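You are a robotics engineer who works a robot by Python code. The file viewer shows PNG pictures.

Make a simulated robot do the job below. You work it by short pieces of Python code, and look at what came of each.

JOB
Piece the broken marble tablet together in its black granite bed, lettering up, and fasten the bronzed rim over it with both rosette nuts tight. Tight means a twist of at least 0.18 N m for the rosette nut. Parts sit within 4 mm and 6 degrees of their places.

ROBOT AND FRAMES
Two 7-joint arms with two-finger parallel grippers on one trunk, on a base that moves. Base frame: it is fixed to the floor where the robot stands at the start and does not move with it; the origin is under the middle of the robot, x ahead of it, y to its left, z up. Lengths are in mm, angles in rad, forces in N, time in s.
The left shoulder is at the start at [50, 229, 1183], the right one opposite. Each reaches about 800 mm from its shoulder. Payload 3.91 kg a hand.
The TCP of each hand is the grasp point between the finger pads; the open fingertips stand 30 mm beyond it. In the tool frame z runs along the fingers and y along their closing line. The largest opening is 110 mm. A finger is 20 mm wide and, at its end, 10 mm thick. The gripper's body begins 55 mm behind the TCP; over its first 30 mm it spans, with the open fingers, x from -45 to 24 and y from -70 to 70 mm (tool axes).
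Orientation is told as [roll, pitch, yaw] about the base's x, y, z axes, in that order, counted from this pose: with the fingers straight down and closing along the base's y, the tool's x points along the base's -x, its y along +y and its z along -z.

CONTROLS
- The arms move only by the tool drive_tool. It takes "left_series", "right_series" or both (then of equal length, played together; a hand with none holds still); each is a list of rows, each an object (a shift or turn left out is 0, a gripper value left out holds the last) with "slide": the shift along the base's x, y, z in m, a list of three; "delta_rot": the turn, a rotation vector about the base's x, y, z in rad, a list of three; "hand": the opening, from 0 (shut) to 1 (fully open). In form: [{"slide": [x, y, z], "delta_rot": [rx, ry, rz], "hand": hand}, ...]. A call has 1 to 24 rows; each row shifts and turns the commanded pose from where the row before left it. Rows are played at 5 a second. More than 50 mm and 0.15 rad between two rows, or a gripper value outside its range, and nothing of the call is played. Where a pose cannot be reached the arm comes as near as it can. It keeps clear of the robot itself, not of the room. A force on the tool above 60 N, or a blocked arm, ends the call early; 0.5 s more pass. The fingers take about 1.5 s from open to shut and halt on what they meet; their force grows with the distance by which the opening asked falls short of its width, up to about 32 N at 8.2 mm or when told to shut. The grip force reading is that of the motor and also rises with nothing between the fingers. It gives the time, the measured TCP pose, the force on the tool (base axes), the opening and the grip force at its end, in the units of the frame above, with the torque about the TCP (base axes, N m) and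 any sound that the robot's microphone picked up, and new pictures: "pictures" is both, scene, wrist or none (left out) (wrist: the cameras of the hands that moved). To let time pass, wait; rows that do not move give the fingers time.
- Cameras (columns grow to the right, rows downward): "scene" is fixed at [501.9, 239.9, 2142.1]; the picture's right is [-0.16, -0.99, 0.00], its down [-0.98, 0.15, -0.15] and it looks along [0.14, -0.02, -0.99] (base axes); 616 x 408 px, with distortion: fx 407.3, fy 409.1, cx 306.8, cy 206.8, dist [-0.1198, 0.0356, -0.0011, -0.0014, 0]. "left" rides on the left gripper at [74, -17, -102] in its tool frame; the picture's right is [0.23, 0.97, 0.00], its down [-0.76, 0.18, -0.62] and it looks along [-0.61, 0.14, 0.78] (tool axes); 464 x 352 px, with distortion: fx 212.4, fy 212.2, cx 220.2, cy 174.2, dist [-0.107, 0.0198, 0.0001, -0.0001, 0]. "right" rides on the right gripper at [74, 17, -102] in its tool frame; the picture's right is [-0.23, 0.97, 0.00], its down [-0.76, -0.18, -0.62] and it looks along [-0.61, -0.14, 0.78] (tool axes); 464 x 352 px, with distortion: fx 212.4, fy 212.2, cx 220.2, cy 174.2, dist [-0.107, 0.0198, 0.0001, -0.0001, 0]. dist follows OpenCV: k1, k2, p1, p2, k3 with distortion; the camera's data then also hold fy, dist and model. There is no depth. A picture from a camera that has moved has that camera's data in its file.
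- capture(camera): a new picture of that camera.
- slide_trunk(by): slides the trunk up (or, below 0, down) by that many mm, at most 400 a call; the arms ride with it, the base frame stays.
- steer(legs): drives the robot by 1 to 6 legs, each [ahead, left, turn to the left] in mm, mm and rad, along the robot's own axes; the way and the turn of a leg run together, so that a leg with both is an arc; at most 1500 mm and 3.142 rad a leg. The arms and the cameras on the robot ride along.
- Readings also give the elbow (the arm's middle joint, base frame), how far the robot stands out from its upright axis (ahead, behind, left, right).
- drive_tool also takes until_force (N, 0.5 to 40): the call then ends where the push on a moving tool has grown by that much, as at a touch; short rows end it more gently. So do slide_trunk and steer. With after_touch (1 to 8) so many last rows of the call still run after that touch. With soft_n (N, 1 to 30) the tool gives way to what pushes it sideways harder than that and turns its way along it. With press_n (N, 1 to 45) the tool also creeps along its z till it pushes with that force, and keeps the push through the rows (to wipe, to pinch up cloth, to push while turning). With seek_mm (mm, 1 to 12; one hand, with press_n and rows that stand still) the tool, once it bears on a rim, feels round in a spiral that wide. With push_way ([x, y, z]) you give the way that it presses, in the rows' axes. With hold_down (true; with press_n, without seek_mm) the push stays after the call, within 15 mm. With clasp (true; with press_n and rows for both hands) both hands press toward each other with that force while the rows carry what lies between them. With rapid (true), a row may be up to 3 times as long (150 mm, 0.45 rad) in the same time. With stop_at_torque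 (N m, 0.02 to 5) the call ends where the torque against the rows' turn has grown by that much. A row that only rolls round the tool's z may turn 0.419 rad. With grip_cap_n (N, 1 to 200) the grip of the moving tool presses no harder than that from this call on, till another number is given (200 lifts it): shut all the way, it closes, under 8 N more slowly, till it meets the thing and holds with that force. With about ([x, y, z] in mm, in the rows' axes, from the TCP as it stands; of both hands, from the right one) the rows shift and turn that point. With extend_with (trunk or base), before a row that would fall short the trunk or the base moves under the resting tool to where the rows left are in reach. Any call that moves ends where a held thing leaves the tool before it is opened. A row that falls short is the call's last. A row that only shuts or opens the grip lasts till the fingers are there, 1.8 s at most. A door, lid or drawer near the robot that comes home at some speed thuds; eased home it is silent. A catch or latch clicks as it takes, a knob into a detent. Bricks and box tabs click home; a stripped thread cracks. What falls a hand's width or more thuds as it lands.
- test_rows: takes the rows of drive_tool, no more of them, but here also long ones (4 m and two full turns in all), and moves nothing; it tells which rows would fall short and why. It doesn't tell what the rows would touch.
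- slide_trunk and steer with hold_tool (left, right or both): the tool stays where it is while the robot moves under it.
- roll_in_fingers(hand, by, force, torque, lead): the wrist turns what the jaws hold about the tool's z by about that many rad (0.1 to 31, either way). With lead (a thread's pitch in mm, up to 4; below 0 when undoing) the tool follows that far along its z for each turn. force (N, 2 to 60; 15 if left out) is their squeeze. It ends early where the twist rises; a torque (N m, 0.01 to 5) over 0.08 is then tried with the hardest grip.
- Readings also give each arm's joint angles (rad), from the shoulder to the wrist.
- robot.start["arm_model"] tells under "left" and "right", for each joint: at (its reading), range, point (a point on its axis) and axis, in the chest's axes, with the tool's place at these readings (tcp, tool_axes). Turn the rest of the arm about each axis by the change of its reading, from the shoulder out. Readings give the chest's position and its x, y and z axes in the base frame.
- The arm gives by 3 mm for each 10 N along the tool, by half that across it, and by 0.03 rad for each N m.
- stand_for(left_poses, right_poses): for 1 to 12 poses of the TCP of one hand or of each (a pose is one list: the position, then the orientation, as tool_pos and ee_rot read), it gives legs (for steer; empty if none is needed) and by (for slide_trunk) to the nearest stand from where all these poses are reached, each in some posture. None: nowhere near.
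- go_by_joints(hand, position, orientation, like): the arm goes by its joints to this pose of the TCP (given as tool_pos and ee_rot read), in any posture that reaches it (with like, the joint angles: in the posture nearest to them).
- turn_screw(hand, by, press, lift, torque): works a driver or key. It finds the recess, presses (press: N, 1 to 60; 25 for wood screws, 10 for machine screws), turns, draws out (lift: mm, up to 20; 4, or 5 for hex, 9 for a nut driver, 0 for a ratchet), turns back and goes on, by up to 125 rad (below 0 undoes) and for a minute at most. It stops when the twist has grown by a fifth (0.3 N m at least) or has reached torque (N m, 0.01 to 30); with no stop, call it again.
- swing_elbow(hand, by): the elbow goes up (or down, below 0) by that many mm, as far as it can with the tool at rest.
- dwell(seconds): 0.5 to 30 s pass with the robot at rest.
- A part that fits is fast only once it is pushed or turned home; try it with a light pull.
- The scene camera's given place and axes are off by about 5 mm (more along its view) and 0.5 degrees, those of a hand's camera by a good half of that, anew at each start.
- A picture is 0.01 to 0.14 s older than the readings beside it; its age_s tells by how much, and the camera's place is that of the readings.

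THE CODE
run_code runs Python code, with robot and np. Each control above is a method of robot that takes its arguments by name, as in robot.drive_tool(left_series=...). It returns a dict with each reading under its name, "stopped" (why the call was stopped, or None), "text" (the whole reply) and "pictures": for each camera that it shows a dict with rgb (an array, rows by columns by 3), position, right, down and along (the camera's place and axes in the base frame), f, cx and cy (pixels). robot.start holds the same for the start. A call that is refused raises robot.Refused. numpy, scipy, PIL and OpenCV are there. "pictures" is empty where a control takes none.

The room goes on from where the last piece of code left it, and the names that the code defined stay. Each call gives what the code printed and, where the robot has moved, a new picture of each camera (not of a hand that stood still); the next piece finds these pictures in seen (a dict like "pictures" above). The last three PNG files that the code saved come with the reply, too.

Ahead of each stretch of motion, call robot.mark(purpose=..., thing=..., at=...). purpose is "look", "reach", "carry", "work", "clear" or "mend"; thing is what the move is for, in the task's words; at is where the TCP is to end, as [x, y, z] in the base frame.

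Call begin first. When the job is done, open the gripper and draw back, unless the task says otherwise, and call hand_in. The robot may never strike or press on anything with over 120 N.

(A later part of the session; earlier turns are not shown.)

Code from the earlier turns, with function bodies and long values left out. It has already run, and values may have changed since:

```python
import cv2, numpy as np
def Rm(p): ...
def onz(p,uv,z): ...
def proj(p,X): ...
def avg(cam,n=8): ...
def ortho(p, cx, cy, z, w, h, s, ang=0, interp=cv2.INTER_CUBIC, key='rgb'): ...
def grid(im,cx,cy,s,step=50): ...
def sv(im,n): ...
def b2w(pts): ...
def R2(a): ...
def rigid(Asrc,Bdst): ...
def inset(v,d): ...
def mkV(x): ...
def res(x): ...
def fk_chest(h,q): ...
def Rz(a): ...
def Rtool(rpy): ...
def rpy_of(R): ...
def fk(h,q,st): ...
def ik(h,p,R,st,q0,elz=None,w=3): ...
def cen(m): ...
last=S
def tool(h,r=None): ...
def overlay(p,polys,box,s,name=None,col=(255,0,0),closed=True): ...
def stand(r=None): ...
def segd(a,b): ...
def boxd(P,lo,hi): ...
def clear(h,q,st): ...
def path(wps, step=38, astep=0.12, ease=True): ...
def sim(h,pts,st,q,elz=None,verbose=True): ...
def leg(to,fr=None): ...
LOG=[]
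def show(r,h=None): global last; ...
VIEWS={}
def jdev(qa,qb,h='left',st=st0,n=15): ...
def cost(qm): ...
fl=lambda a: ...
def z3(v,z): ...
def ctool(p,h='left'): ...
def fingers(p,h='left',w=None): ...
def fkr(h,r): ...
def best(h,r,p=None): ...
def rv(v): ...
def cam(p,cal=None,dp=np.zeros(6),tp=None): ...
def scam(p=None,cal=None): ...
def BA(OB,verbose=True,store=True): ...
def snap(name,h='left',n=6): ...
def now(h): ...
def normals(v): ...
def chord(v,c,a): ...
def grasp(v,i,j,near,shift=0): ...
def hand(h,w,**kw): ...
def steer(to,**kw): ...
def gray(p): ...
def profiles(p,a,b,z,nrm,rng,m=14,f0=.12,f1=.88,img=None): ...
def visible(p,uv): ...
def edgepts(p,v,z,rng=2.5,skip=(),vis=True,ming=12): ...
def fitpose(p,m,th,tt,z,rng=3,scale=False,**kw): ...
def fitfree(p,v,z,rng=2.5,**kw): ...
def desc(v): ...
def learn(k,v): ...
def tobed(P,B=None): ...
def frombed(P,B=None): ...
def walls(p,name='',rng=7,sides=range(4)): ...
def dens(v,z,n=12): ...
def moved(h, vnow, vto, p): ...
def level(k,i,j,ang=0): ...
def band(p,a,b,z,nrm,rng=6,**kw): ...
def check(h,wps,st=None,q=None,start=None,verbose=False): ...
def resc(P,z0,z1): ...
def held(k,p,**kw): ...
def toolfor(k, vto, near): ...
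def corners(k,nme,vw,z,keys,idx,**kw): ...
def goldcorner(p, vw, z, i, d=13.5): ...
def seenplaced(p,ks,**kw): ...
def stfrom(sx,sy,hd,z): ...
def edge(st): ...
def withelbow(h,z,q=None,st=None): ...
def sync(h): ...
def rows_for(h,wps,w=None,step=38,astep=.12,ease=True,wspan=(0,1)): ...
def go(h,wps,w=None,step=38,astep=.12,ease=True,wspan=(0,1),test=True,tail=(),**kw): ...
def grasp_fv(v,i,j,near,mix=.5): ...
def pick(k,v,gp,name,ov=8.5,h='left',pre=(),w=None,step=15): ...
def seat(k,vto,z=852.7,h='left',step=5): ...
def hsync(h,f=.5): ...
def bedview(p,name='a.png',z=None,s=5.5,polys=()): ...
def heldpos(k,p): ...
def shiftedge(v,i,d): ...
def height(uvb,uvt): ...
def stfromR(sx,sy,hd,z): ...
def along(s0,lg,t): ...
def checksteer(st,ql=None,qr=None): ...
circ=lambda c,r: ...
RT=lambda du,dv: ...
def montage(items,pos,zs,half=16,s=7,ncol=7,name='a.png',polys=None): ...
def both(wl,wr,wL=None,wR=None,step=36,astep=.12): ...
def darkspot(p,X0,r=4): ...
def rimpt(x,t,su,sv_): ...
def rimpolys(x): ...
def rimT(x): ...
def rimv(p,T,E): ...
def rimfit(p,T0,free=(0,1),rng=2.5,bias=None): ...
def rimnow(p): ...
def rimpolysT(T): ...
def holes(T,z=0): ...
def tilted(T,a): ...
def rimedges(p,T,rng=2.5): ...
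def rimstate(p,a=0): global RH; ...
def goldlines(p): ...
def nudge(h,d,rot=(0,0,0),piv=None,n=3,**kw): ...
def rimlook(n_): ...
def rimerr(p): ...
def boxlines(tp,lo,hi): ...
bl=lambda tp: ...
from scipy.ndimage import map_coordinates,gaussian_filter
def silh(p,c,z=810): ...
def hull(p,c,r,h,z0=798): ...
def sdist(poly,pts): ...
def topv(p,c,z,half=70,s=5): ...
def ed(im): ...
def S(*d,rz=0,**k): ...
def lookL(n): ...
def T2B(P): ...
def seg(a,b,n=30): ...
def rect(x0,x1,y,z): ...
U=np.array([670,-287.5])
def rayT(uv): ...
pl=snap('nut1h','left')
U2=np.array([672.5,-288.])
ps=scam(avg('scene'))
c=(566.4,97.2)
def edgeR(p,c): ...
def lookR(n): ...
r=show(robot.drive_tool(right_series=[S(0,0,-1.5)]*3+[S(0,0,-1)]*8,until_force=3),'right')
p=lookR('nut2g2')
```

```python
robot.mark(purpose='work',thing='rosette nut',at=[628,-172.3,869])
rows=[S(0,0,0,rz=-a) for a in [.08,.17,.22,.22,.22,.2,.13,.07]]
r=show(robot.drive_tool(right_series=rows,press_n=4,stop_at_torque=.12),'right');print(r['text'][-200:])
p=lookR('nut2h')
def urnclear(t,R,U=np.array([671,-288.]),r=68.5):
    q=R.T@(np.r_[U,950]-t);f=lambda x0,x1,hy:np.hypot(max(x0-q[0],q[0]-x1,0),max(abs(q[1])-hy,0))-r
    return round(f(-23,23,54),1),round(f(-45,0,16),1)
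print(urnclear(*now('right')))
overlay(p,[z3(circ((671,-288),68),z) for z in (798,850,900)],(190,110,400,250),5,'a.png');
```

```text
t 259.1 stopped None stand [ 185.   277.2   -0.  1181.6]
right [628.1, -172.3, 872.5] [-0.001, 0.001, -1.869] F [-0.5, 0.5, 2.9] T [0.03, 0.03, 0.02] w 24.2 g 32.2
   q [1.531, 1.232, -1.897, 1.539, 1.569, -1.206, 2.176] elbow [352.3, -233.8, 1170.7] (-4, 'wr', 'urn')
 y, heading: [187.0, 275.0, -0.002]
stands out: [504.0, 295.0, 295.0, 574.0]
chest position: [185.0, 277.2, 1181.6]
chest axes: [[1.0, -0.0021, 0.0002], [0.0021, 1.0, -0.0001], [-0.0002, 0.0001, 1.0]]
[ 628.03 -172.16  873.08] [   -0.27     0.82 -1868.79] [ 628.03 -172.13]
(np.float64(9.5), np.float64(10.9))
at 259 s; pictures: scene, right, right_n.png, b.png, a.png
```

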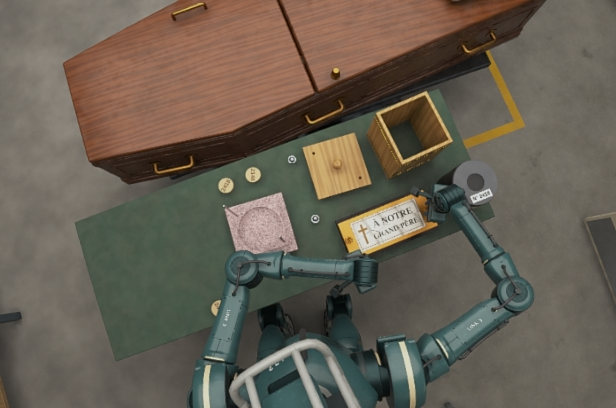

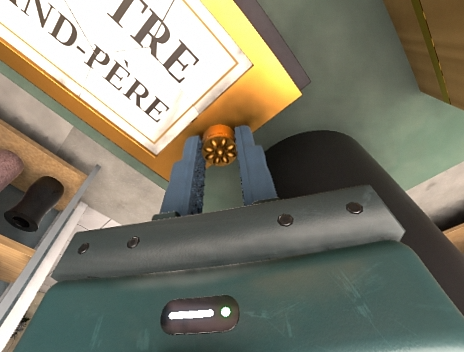

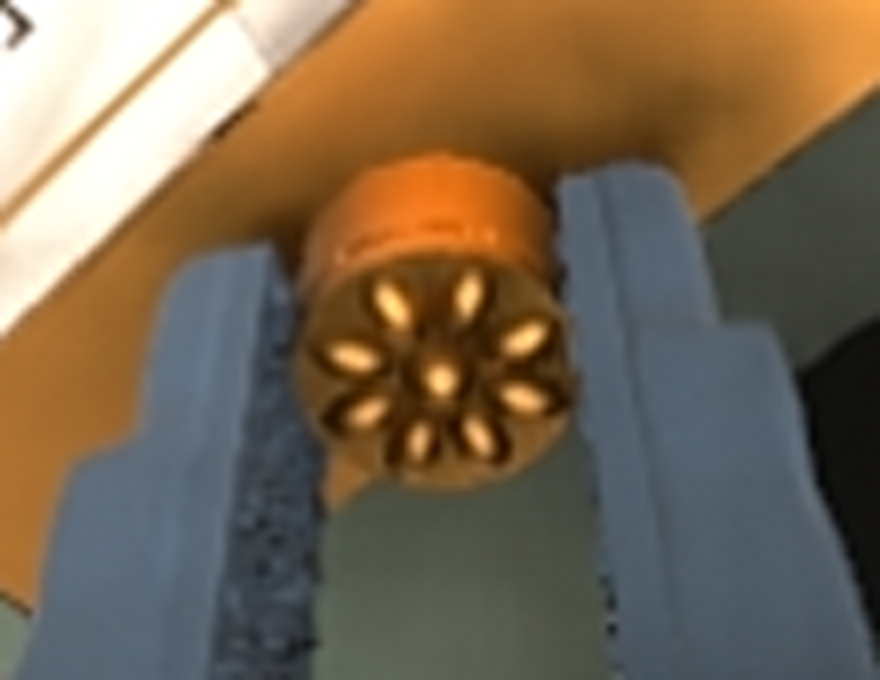

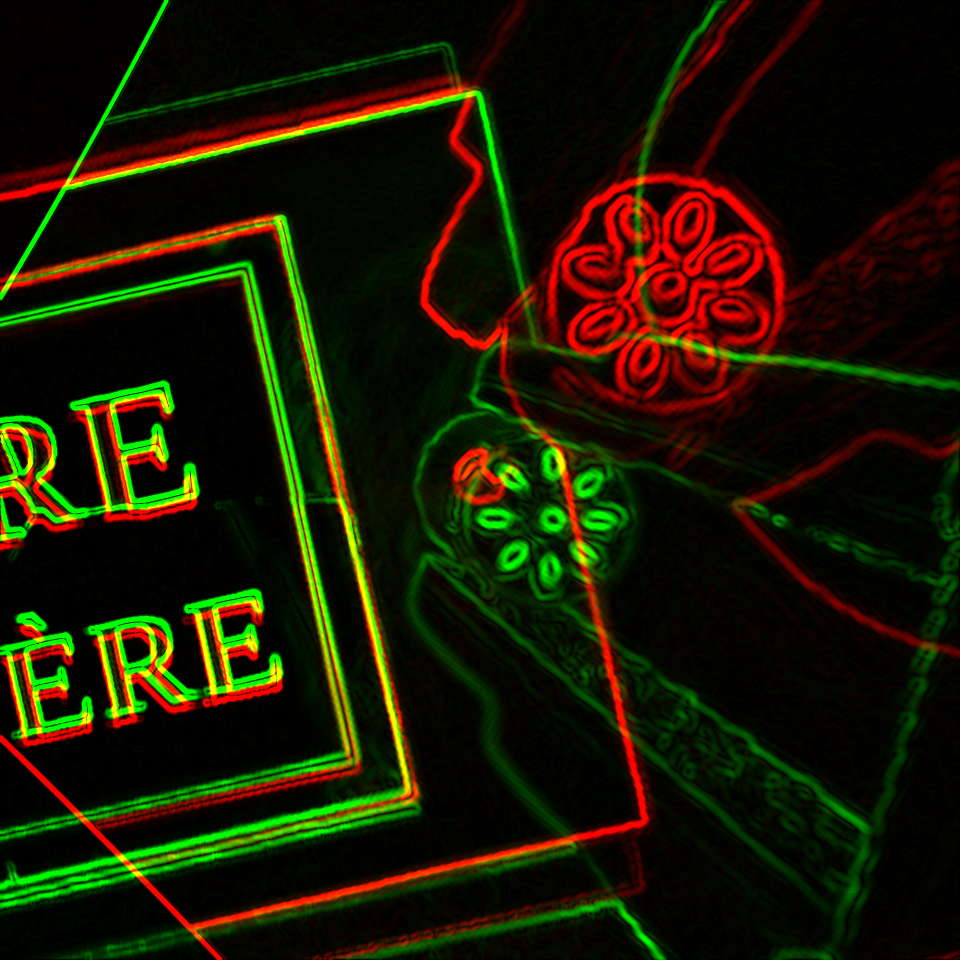

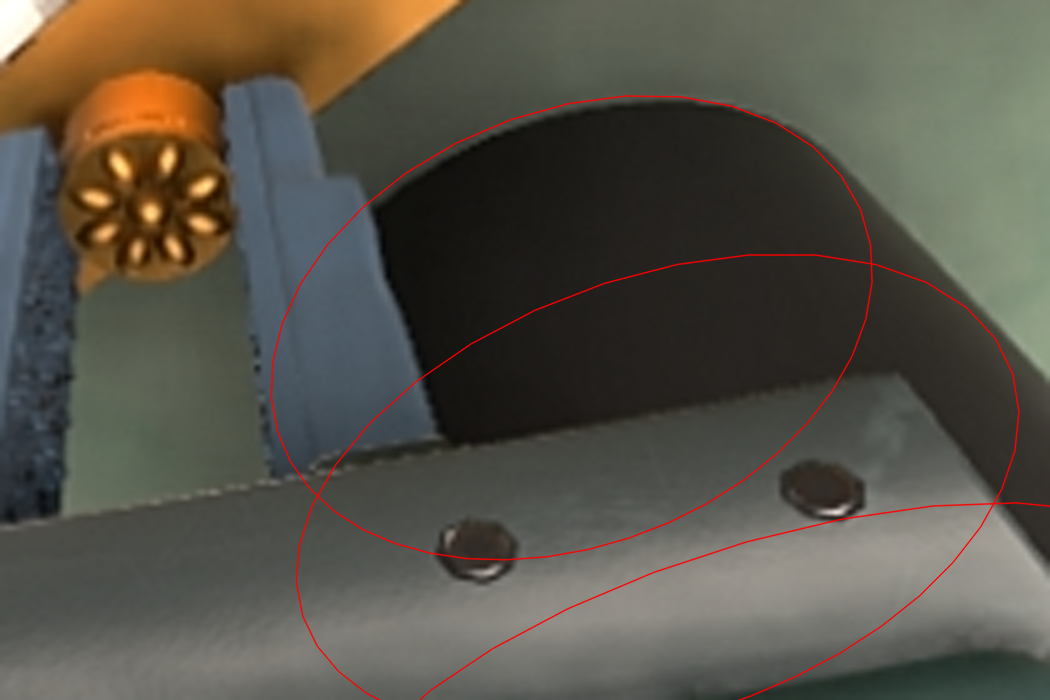

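```python
turned=1.31
def back(z,ypsi=-.545):
    t,R=now('right');y=rpy_of(R)[2];a=ypsi-y
    rows=[dict(hand=33/110)]+[S(0,0,0,rz=a*k) for k in (.15,.29,.29,.2,.07)]
    r=robot.drive_tool(right_series=rows);globals()['last']=r;LOG.append(r);assert not r['stopped'],r['text']
    return r
def fwd(press=False,tq=.12,yend=-1.885,ks=(.14,.27,.27,.22,.10)):
    global turned
    t,R=now('right');y=rpy_of(R)[2];a=yend-y
    assert np.linalg.norm(t[:2]-[628,-172.3])<1.8 and t[2]>867.5,(t,)
    kw=dict(press_n=4) if press else {}
    rows=[dict(hand=0.)]+[S(0,0,0,rz=a*k) for k in ks]
    r=robot.drive_tool(right_series=rows,stop_at_torque=tq,**kw);globals()['last']=r;LOG.append(r)
    t2,R2_=now('right');turned+=y-rpy_of(R2_)[2]
    print(r['t'],'start',t.round(1),round(y,3),urnclear(t,R),'end',t2.round(1),rpy_of(R2_).round(3),urnclear(t2,R2_),'F',r['right_contact_force'],'T',r['right_ft_torque'],'w',r['right_grip_width'],'turned',round(turned,2),r['stopped'],'elbow',r['right_elbow'])
    if 'sound' in r['text'] or 'heard' in r['text']:print(r['text'][-300:])
    return r
robot.mark(purpose='work',thing='rosette nut',at=[628,-172.3,869])
for i in range(2):
    back(872);r=fwd(press=True)
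    if r['stopped']:break
p=lookR('nut2i')
```

```text
263.6 start [ 627.8 -171.7  870.7] -0.546 (np.float64(9.2), np.float64(11.9)) end [ 627.7 -171.9  870.7] [-0.    0.   -1.88] (np.float64(9.2), np.float64(11.5)) F [-1.1, -2.6, 4.3] T [0.02, 0.02, 0.02] w 24.0 turned 2.64 None elbow [353.1, -236.1, 1162.5]
268.3 start [ 628.5 -172.3  868.1] -0.552 (np.float64(8.5), np.float64(10.8)) end [ 626.8 -173.   868. ] [-0.    0.   -1.88] (np.float64(8.0), np.float64(11.1)) F [-3.8, -2.2, 1.7] T [0.01, -0.03, 0.02] w 25.0 turned 3.97 None elbow [351.9, -239.1, 1156.6]
[ 626.8  -172.97  867.99] [   -0.6      0.84 -1882.36] [ 626.79 -172.93]
at 268 s; pictures: scene, right, right_n.png, b.png
```

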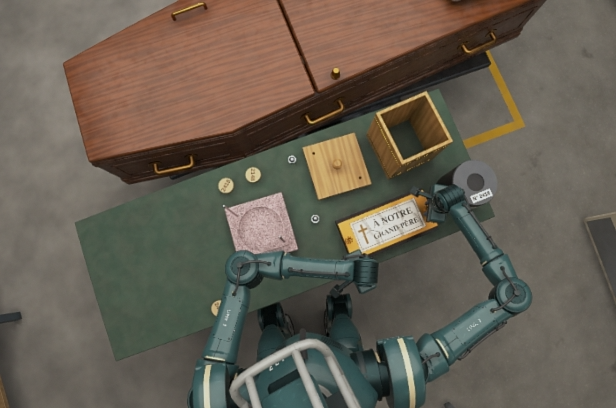

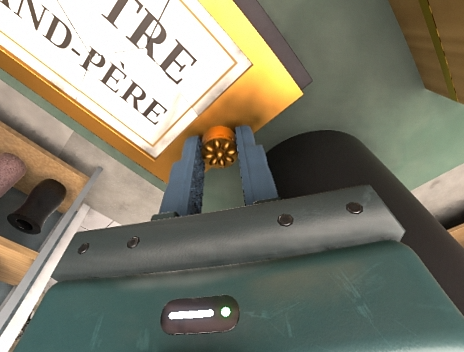

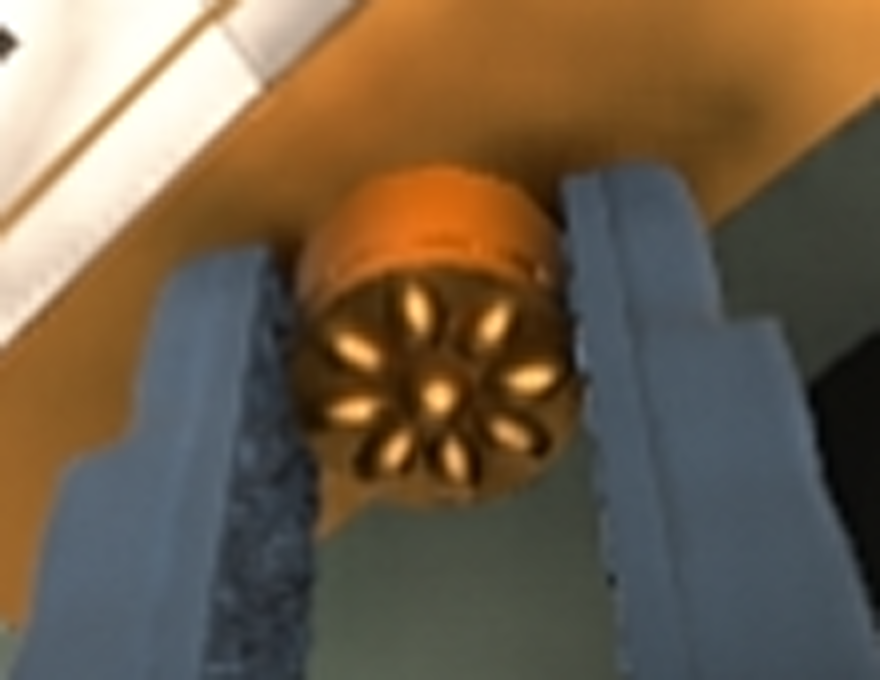

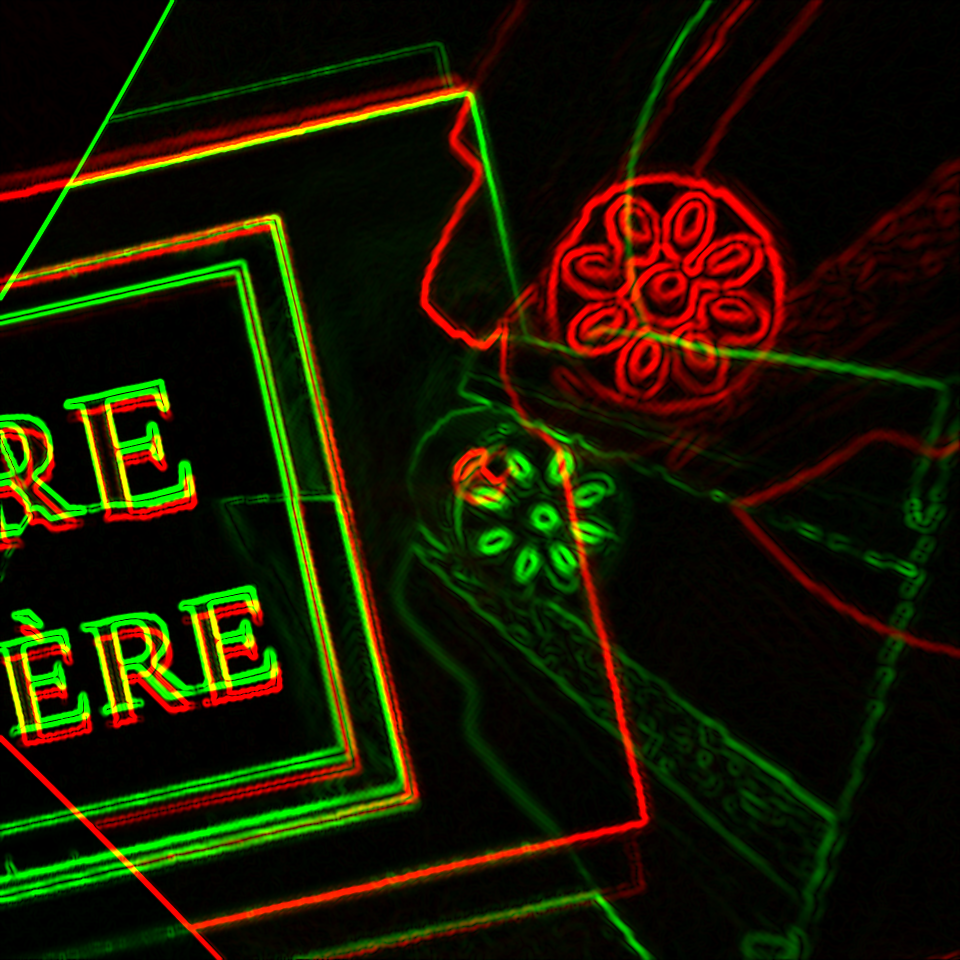

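```python
AIM=np.array([627.4,-172.7,869.3])
def back(d=(0,0,0),up=0,ypsi=-.55):
    t,R=now('right');y=rpy_of(R)[2];a=ypsi-y;d=np.array(d,float)
    first=dict(hand=33/110)
    if up:first['slide']=[0,0,up/1000]
    rows=[first]+[S(*(d*k),rz=a*k) for k in (.15,.29,.29,.2,.07)] if False else [first]+[S(0,0,0,rz=a*k) for k in (.15,.29,.29,.19)]+[S(*d,rz=a*.08)]
    r=robot.drive_tool(right_series=rows);globals()['last']=r;LOG.append(r);assert not r['stopped'],r['text']
    return now('right')[0]
robot.mark(purpose='work',thing='rosette nut',at=fl(AIM))
t0=back((-1,-.4,0),up=2.8);print(t0,last['right_contact_force'])
r=fwd()
for i in range(2):
    if r['stopped']:break
    e=AIM-t0;t0=back(np.where(abs(e)>.7,e*.6,0));r=fwd()
p=lookR('nut2j')
```

```text
[ 626.37 -173.6   869.81] [0.2, -0.4, -0.1]
Traceback (most recent call last):
  File "code116", line 11, in <module>
    r=fwd()
  File "code115", line 10, in fwd
    assert np.linalg.norm(t[:2]-[628,-172.3])<1.8 and t[2]>867.5,(t,)
           ^^^^^^^^^^^^^^^^^^^^^^^^^^^^^^^^^^^^^^^^^^^^^^^^^^^^^
AssertionError: (array([ 626.37, -173.6 ,  869.81]),)
at 270 s; pictures: scene, right
```

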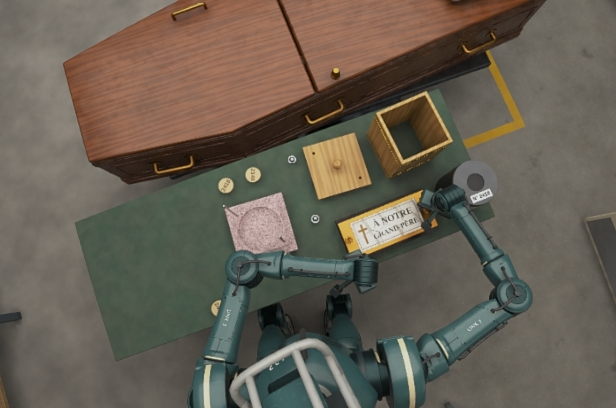

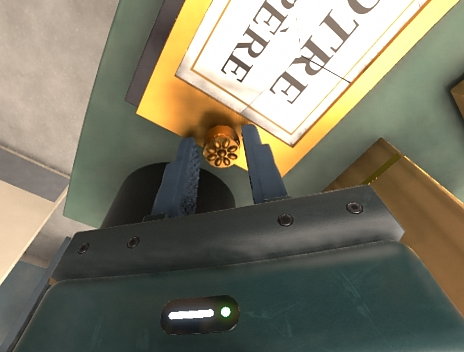

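```python
p=lookR('nut2j');print(urnclear(*now('right')))
```

```text
[ 626.37 -173.6   869.81] [   0.97   -0.05 -550.99] [ 626.39 -173.57]
(np.float64(9.0), np.float64(10.0))
at 270 s; pictures: right_n.png, b.png
```

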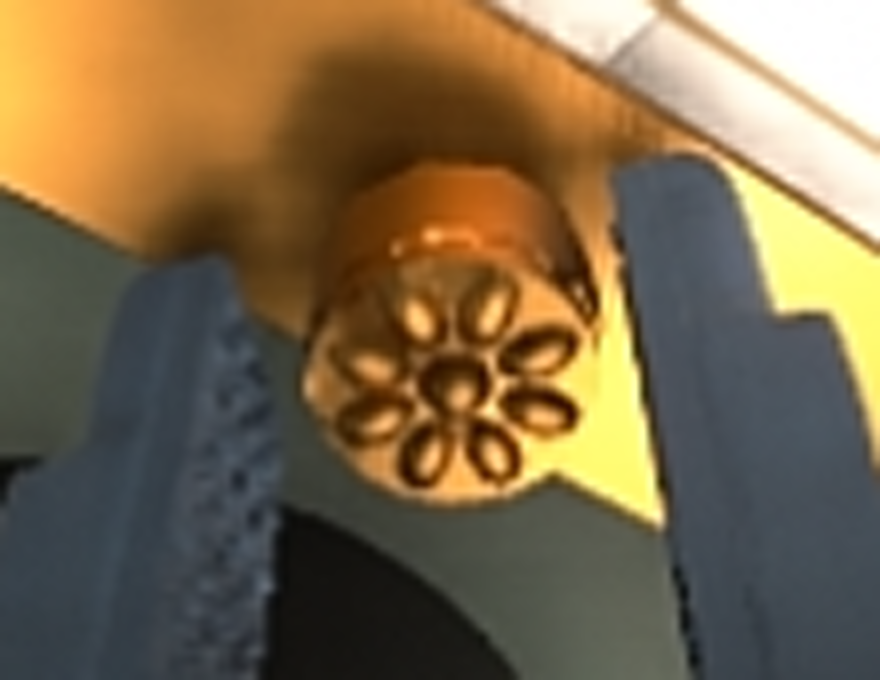

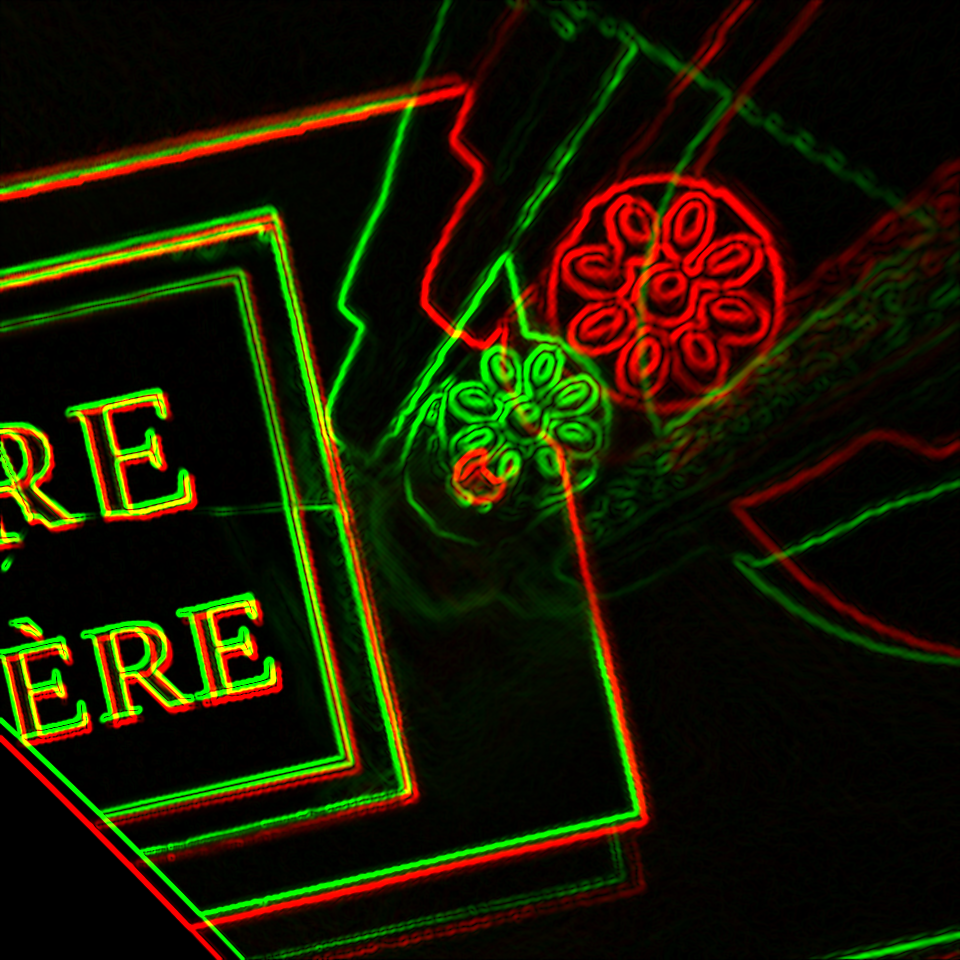

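```python
def fwd(tq=.12,yend=-1.885,ks=(.14,.27,.27,.22,.10)):
    global turned
    t,R=now('right');y=rpy_of(R)[2];a=yend-y;e=AIM-t
    assert np.linalg.norm(e[:2])<2.2 and 867.3<t[2]<873,(t,)
    d=np.where(abs(e)>.6,e*.6,0)
    first=dict(hand=0.)
    if d.any():first['slide']=fl(d/1000)
    rows=[first]+([dict(hand=0.)] if d.any() else [])+[S(0,0,0,rz=a*k) for k in ks]
    r=robot.drive_tool(right_series=rows,stop_at_torque=tq);globals()['last']=r;LOG.append(r)
    t2,R2_=now('right');turned+=y-rpy_of(R2_)[2]
    print(r['t'],'start',t.round(1),round(y,3),fl(urnclear(t,R)),'end',t2.round(1),rpy_of(R2_).round(3),fl(urnclear(t2,R2_)),'F',r['right_contact_force'],'T',r['right_ft_torque'],'w',r['right_grip_width'],r['right_grasp_force'],'turned',round(turned,2),r['stopped'],'elbow',r['right_elbow'])
    if 'sound' in r['text'] or 'heard' in r['text']:print(r['text'][-300:])
    return r
robot.mark(purpose='work',thing='rosette nut',at=fl(AIM))
ims=[]
def g(): ims.append(cv2.resize(robot.capture(camera='right')['pictures']['right']['rgb'][118:178,190:250],None,fx=5,fy=5,interpolation=cv2.INTER_CUBIC))
g();r=fwd();g()
for i in range(2):
    if r['stopped']:break
    back();g();r=fwd();g()
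sv(np.hstack(ims),'a.png')
```

```text
272.0 start [ 626.4 -173.6  869.8] -0.551 [9.0, 10.0] end [ 627.3 -173.5  870.1] [ 0.    0.01 -1.89] [7.1, 10.4] F [-2.9, 2.5, 0.4] T [0.01, -0.02, 0.02] w 24.6 32.8 turned 5.31 None elbow [351.6, -240.2, 1156.2]
276.4 start [ 627.5 -172.8  870.4] -0.545 [8.2, 10.5] end [ 627.1 -172.8  869.6] [ 0.    0.01 -1.89] [7.6, 11.2] F [0.9, 2.8, 1.7] T [-0.04, 0.06, 0.05] w 23.5 32.1 turned 6.65 None elbow [347.8, -240.5, 1153.3]
280.0 start [ 627.1 -172.9  869. ] -0.549 [8.6, 10.3] end [ 627.1 -172.   868.4] [ 0.    0.   -1.89] [8.6, 12.1] F [0.3, 0.1, 0.2] T [0.03, -0.04, 0.01] w 24.8 32.1 turned 7.99 None elbow [349.1, -239.3, 1150.4]
at 280 s; pictures: scene, right, a.png
```

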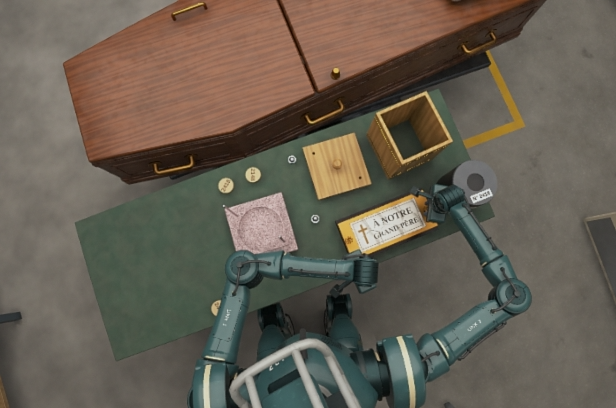

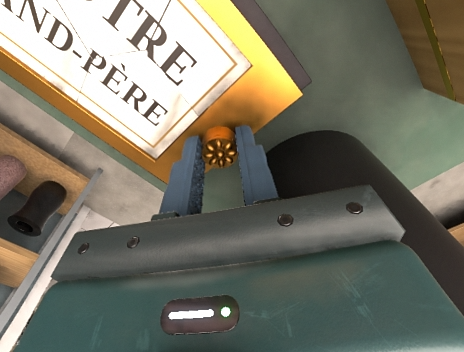

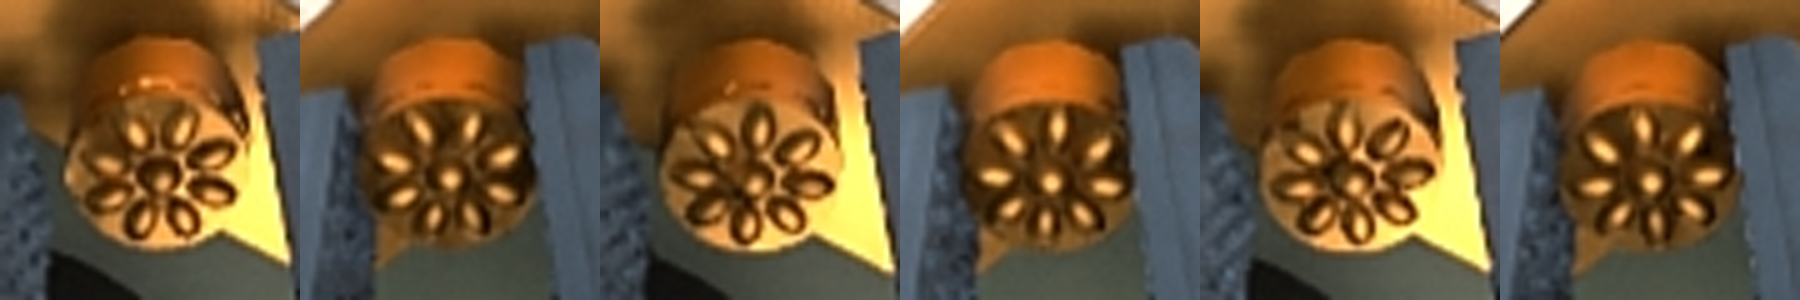

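```python
ims=[]
for i in range(5):
    back();r=fwd();g()
    if r['stopped']:break
sv(np.hstack(ims),'a.png')
```

```text
283.8 start [ 627.  -171.9  868.6] -0.544 [9.2, 11.5] end [ 627.2 -172.6  869. ] [ 0.    0.01 -1.89] [7.7, 11.4] F [-2.9, 2.4, 0.5] T [0.0, -0.09, 0.02] w 24.9 32.0 turned 9.34 None elbow [347.4, -239.7, 1151.3]
287.9 start [ 627.  -172.9  870.2] -0.547 [8.8, 10.6] end [ 627.  -172.2  869.5] [ 0.    0.01 -1.89] [7.9, 11.6] F [-0.3, 0.2, 3.3] T [0.0, 0.03, 0.03] w 23.6 31.9 turned 10.68 None elbow [350.1, -239.0, 1154.0]
291.7 start [ 628.2 -172.2  869.3] -0.545 [8.1, 10.9] end [ 627.1 -172.8  869. ] [-0.    0.01 -1.89] [7.8, 11.0] F [-0.6, -0.2, -0.3] T [0.02, -0.03, 0.02] w 24.5 31.5 turned 12.02 None elbow [347.3, -237.5, 1150.7]
295.6 start [ 626.6 -173.6  869.2] -0.547 [8.3, 9.7] end [ 627.  -173.   869.1] [ 0.    0.   -1.89] [7.8, 11.4] F [-0.2, 0.3, 0.4] T [0.03, -0.04, 0.02] w 25.0 31.7 turned 13.36 None elbow [344.5, -238.9, 1151.5]
299.6 start [ 626.8 -172.4  869.5] -0.548 [9.5, 11.2] end [ 627.6 -172.1  869.2] [ 0.    0.01 -1.89] [8.6, 11.5] F [0.0, 0.7, 0.0] T [0.01, 0.04, 0.03] w 24.5 32.1 turned 14.7 None elbow [351.8, -236.4, 1154.1]
at 300 s; pictures: scene, a.png
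```

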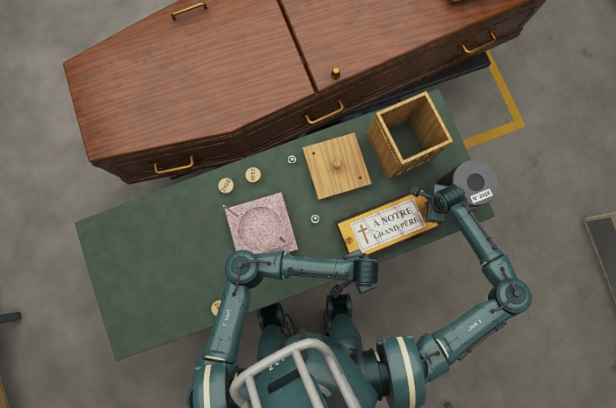

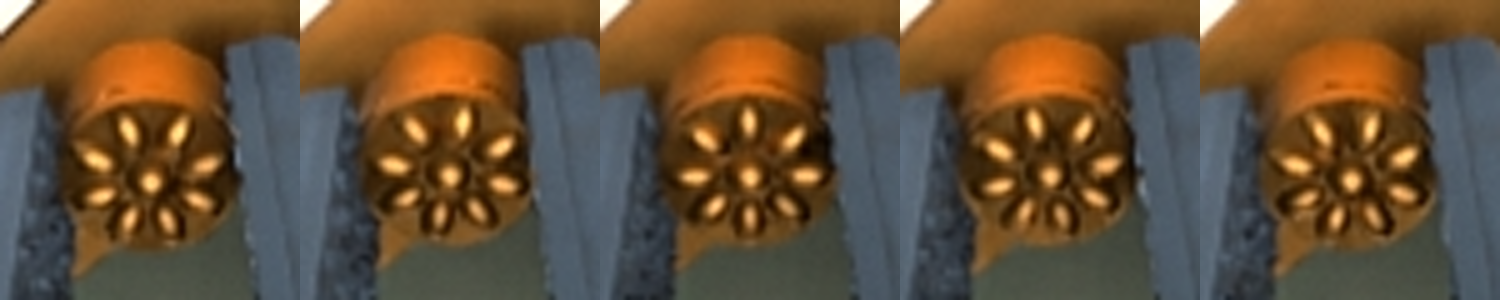

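```python
ims=[]
for i in range(5):
    n=8 if turned<15.5 else 14
    back();g();r=fwd(tq=.2,ks=[1/n]*n);g()
    if r['stopped'] or r['right_ft_torque'][2]>.09:break
sv(np.hstack(ims[-6:]),'a.png');print(r['text'][-300:])
```

```text
304.0 start [ 626.4 -172.1  869.2] -0.549 [9.6, 11.2] end [ 626.9 -172.4  869. ] [ 0.    0.   -1.89] [8.1, 11.7] F [-3.9, 0.9, 0.3] T [-0.03, -0.04, 0.01] w 23.8 32.3 turned 16.04 None elbow [345.2, -239.2, 1152.2]
309.6 start [ 628.1 -171.8  869.4] -0.544 [8.5, 11.3] end [ 626.9 -173.5  869.1] [ 0.    0.   -1.89] [7.0, 11.1] F [-3.2, -0.6, 0.2] T [0.03, -0.05, 0.05] w 25.0 32.4 turned 17.39 None elbow [348.2, -237.6, 1154.4]
314.9 start [ 629.  -172.3  869.9] -0.545 [8.2, 11.3] end [ 626.5 -172.9  868.8] [ 0.    0.   -1.88] [8.0, 11.4] F [0.8, 0.3, -0.1] T [0.0, -0.03, -0.03] w 24.8 32.4 turned 18.73 None elbow [349.0, -241.4, 1152.2]
319.0 start [ 626.7 -172.4  869.9] -0.552 [9.7, 11.1] end [ 627.7 -171.9  868.3] [-0.    0.   -0.88] [25.5, 7.6] F [0.5, 1.6, -0.4] T [0.1, -0.06, -0.07] w 23.7 32.2 turned 19.06 stopped in row 6 (right hand): the torque grew by the amount asked; the commanded pose is now the measured one elbow [347.1, -240.4, 1151.9]
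heading: [187.0, 274.9, -0.002]
stands out: [502.0, 295.0, 295.0, 573.0]
chest position: [186.1, 277.5, 1178.8]
chest axes: [[1.0, -0.0022, 0.0], [0.0022, 1.0, -0.0001], [0.0, 0.0001, 1.0]]
stopped in row 6 (right hand): the torque grew by the amount asked; the commanded pose is now the measured one
at 319 s; pictures: scene, right, a.png
```

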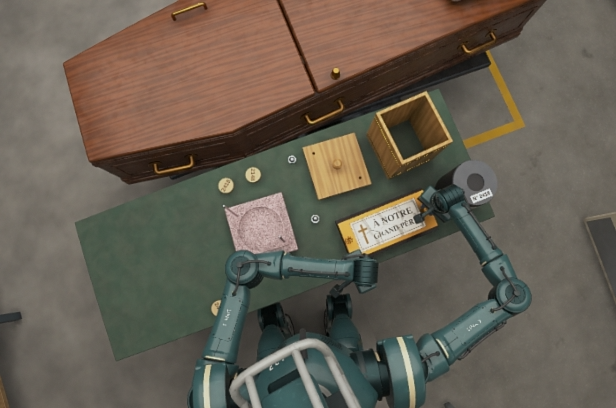

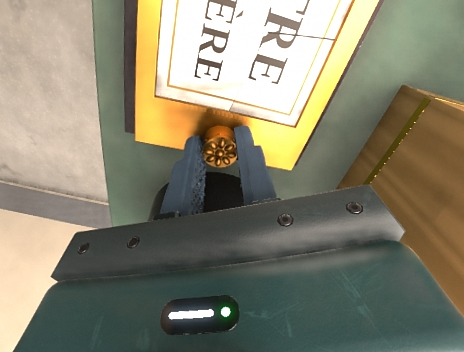

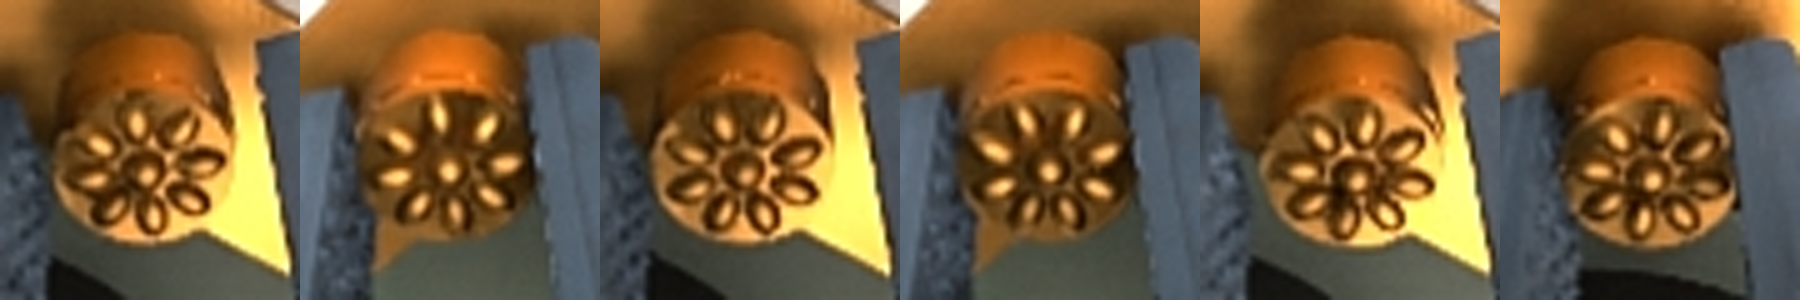

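```python
robot.mark(purpose='work',thing='rosette nut',at=[627.6,-172.3,868.5])
def tz(n=12): return np.mean([robot.capture(camera='right')['right_ft_torque'] for _ in range(n)],0)
try: print('before',tz())
except Exception as e: print(repr(e))
ims=[];g()
r=show(robot.drive_tool(right_series=[S(0,0,0,rz=-.01)]*3,stop_at_torque=.42),'right');g()
try: print('after',tz())
except Exception as e: print(repr(e))
print(r['text'][-200:]);sv(np.hstack(ims),'a.png')
```

```text
KeyError('right_ft_torque')
t 319.8 stopped None stand [ 186.1  277.7   -0.  1178.7]
right [627.4, -172.0, 867.7] [-0.002, 0.004, -0.898] F [-1.4, 1.2, -0.1] T [0.13, -0.16, 0.18] w 23.7 g 32.4
   q [1.36, 1.244, -1.681, 1.536, 1.513, -1.262, 1.201] elbow [347.1, -240.4, 1151.9] (-5, 'wr', 'urn')
KeyError('right_ft_torque')

robot x, y, heading: [187.0, 275.0, -0.002]
stands out: [502.0, 295.0, 295.0, 572.0]
chest position: [186.1, 277.7, 1178.7]
chest axes: [[1.0, -0.002, 0.0], [0.002, 1.0, -0.0002], [0.0, 0.0002, 1.0]]
at 320 s; pictures: scene, a.png
```

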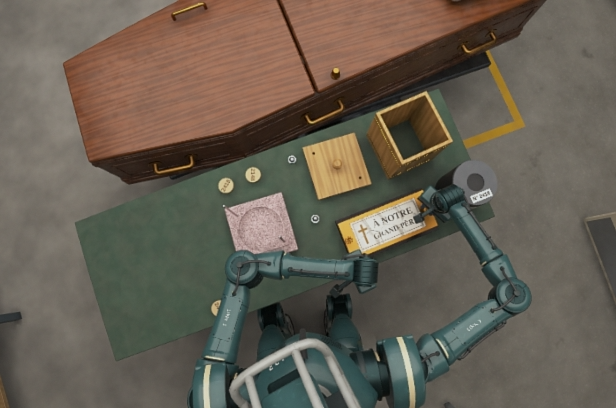

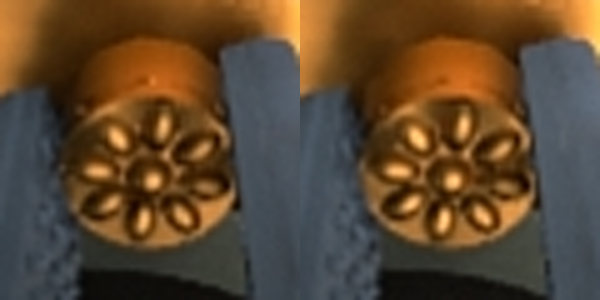

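```python
r=show(robot.drive_tool(right_series=[S(0,0,0,rz=-.008)]*2,stop_at_torque=.22),'right');print(r['text'][-200:])
```

```text
t 320.4 stopped None stand [ 186.2  277.7   -0.  1178.7]
right [627.4, -172.0, 867.7] [0.001, 0.002, -0.911] F [-1.0, 2.7, -0.1] T [0.02, -0.14, 0.24] w 23.7 g 31.2
   q [1.358, 1.244, -1.679, 1.536, 1.515, -1.262, 1.215] elbow [347.1, -240.4, 1151.9] (-5, 'wr', 'urn')
 y, heading: [187.0, 275.0, -0.002]
stands out: [502.0, 295.0, 295.0, 572.0]
chest position: [186.2, 277.7, 1178.7]
chest axes: [[1.0, -0.0021, -0.0001], [0.0021, 1.0, -0.0002], [0.0001, 0.0002, 1.0]]
at 320 s; pictures: scene
```

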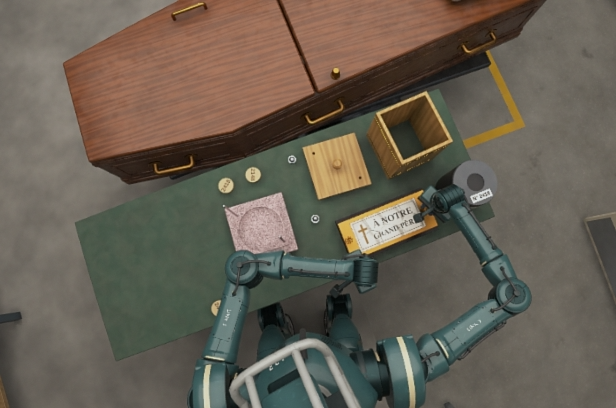

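```python
T=[]
for i in range(4):
    r=robot.dwell(seconds=.5);T.append(r['right_ft_torque']);last=r
print(np.array(T),np.mean(T,0),r['right_mean force'])
b=[l['right_ft_torque'][2] for l in LOG if l['t']<250 and l['right_grip_width']>100];print(len(b),np.mean(b),np.std(b))
```

```text
[[ 0.22 -0.13  0.23]
 [-0.01  0.29  0.05]
 [-0.13  0.07  0.08]
 [ 0.26 -0.2   0.17]] [0.08 0.01 0.13] [0.29, 3.16, -0.03]
82 -0.0006097560975609759 0.020914900801827098
at 322 s; pictures: scene
```

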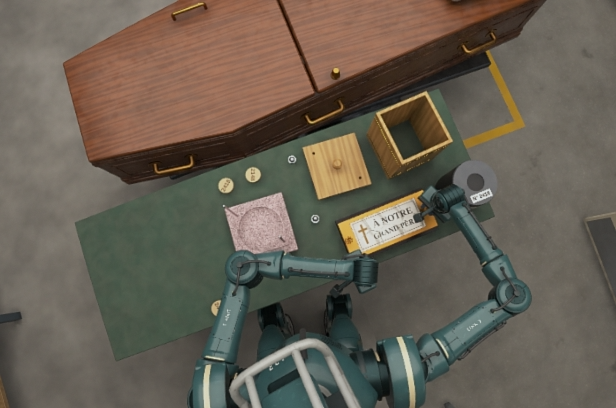

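```python
def nutang(p,c,z=849.5):
    im=p['rgb'].astype(float).sum(2);best=None;a=np.linspace(0,2*np.pi,160,endpoint=False)
    for dx in np.arange(-2,2.01,.25):
        for dy in np.arange(-2,2.01,.25):
            v=0
            for rr in (6.5,7.5,8.5):
                uv=proj(p,np.c_[c[0]+dx+rr*np.cos(a),c[1]+dy+rr*np.sin(a),np.full(160,z)]);v=v+(map_coordinates(im,[uv[:,1],uv[:,0]],order=1)*np.exp(16j*a)).mean()
            if best is None or abs(v)>best[0]:best=(abs(v),dx,dy,np.angle(v)/16)
    return np.round(best,3).tolist()
p0=snap('t0','right');print(nutang(p0,AIM),rpy_of(now('right')[1])[2])
robot.mark(purpose='work',thing='rosette nut',at=[627.4,-172.2,868])
r=show(robot.drive_tool(right_series=[S(0,0,0,rz=-.02)]*5,stop_at_torque=.3),'right');print(r['text'][-150:])
p1=snap('t1','right');print(nutang(p1,AIM),rpy_of(now('right')[1])[2])
sv(np.hstack([topv(q,AIM,849.5,22,14) for q in (p0,p1)]),'a.png')
```

```text
[124.769, 1.25, -0.25, -0.138] -0.9195181612407755
t 324.4 stopped None stand [ 186.1  277.4   -0.  1178.7]
right [627.3, -172.1, 867.6] [0.001, 0.002, -1.01] F [0.6, 0.1, -0.7] T [-0.08, 0.2, 0.29] w 23.7 g 32.3
   q [1.353, 1.246, -1.672, 1.538, 1.511, -1.26, 1.312] elbow [347.1, -240.4, 1151.9] (-5, 'wr', 'urn')
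stands out: [503.0, 295.0, 295.0, 573.0]
chest position: [186.1, 277.4, 1178.7]
chest axes: [[1.0, -0.0022, 0.0], [0.0022, 1.0, 0.0], [0.0, 0.0, 1.0]]
[111.352, 1.25, -1.0, 0.164] -1.009651617729315
at 324 s; pictures: scene, right, a.png
```

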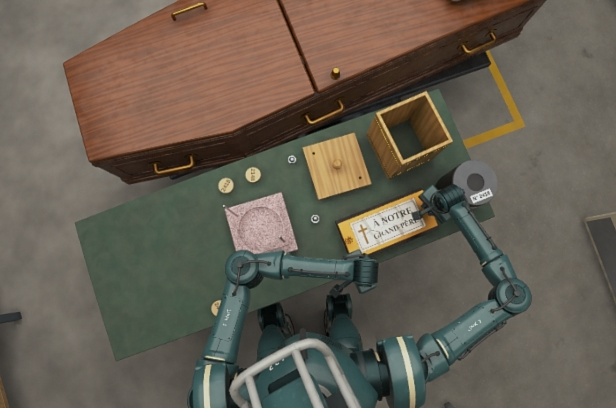

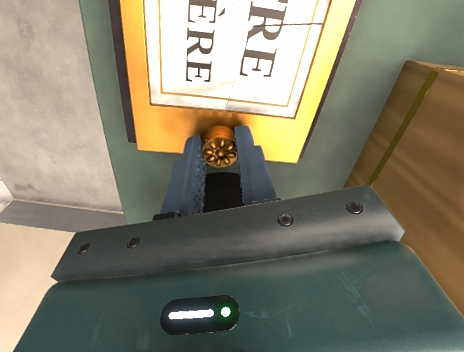

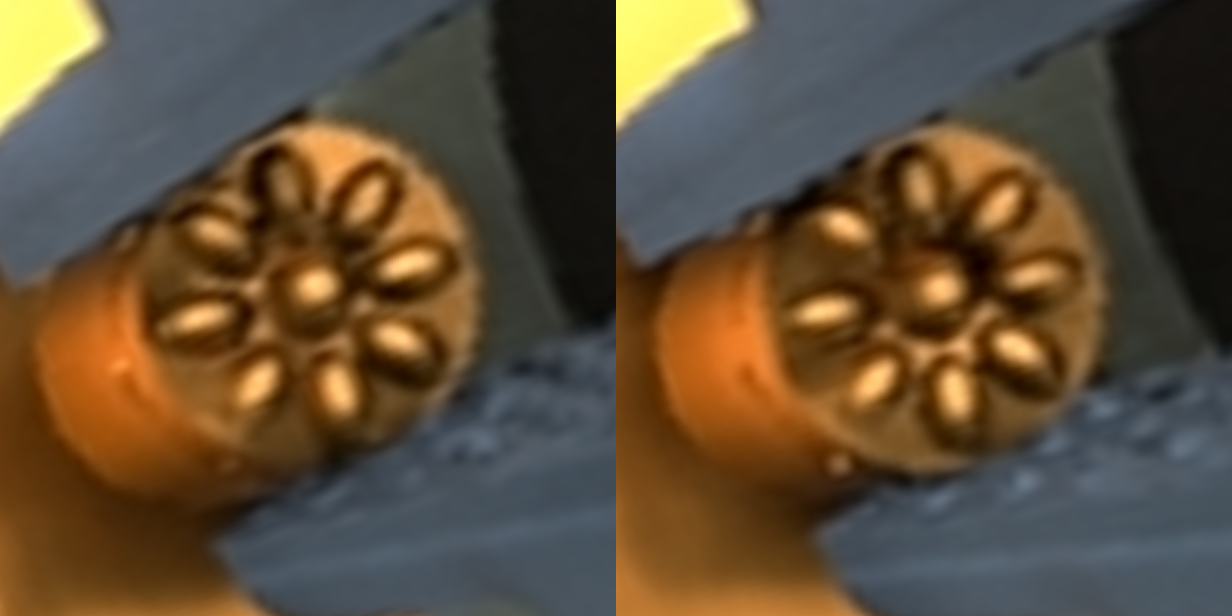

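```python
T=[]
for i in range(5):
    r=robot.dwell(seconds=.5);T.append(r['right_ft_torque']+[r['right_joint angles'][6]*100]);last=r
print(np.array(T),np.mean(T,0),r['right_mean force'])
p2=snap('t2','right');print(nutang(p2,AIM),rpy_of(now('right')[1])[2])
```

```text
[[  0.16  -0.13   0.28 131.8 ]
 [ -0.19   0.22   0.12 131.9 ]
 [  0.06  -0.32   0.1  132.1 ]
 [ -0.09   0.34   0.15 132.1 ]
 [ -0.06  -0.25   0.09 132.1 ]] [ -0.02  -0.03   0.15 132.  ] [-0.54, -0.12, 0.32]
[112.595, 1.25, -0.5, 0.158] -1.0183528589657498
at 327 s; pictures: scene
```

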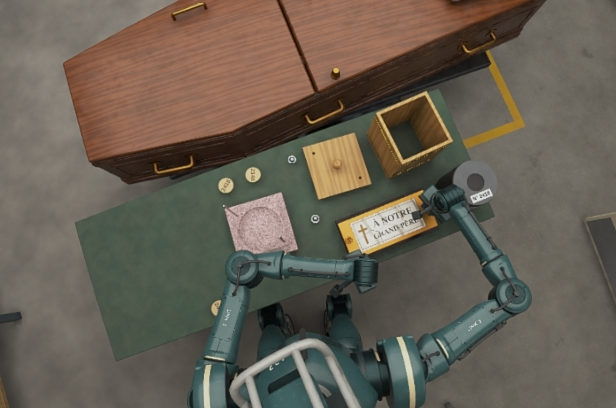

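```python
keys=set()
for l in LOG: keys|=set(l.keys())
print(sorted(keys))
ims=[]
for n,h,z0 in (('nut1e','left',854),('nut1g2','left',850),('nut2g2','right',853.5),('t2','right',849.5)):
    q=cam(n);uv=(222.5,148.3) if h=='left' else (219.3,151.5)
    c=onz(q,[uv],z0)[0][:2];a=nutang(q,c,z0);print(n,a,rpy_of(VIEWS[n]['tp'][1])[2]);c=c+a[1:3]
    im=topv(q,c,z0,16,14).copy()
    for k in range(16):
        th=a[3]+k*np.pi/8;cv2.line(im,(int(224-150*np.sin(th)),int(224-150*np.cos(th))),(int(224-215*np.sin(th)),int(224-215*np.cos(th))),(255,0,0) if k%2==0 else (0,0,255),1,cv2.LINE_AA)
    ims.append(im)
sv(np.hstack(ims),'a.png')
```

```text
['chest axes', 'chest position', 'fingers rolled', "left joints allow a turn about the tool's z of", 'left_contact_force', 'left_ee_rot', 'left_elbow', 'left_ft_torque', 'left_grasp_force', 'left_grip_width', 'left_joint angles', 'left_mean force', 'left_tool_pos', 'pictures', "right joints allow a turn about the tool's z of", 'right_contact_force', 'right_ee_rot', 'right_elbow', 'right_ft_torque', 'right_grasp_force', 'right_grip_width', 'right_joint angles', 'right_mean force', 'right_tool_pos', 'robot x, y, heading', 'stands out', 'stopped', 'stopped in leg 1', 'stopped in row 10 (left hand)', 'stopped in row 10 (right hand)', 'stopped in row 6 (right hand)', 'strokes', 't', 'text', 'trunk travel left (down, up)']
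nut1e [79.341, -0.25, -0.25, 0.155] 0.603580098271064
nut1g2 [101.948, 0.25, 0.0, -0.148] -1.6968386209923363
nut2g2 [148.982, 0.5, -0.25, 0.114] -0.5561294834832213
t2 [113.051, 0.75, -1.25, 0.159] -1.0183528589657498
at 327 s; pictures: a.png
```

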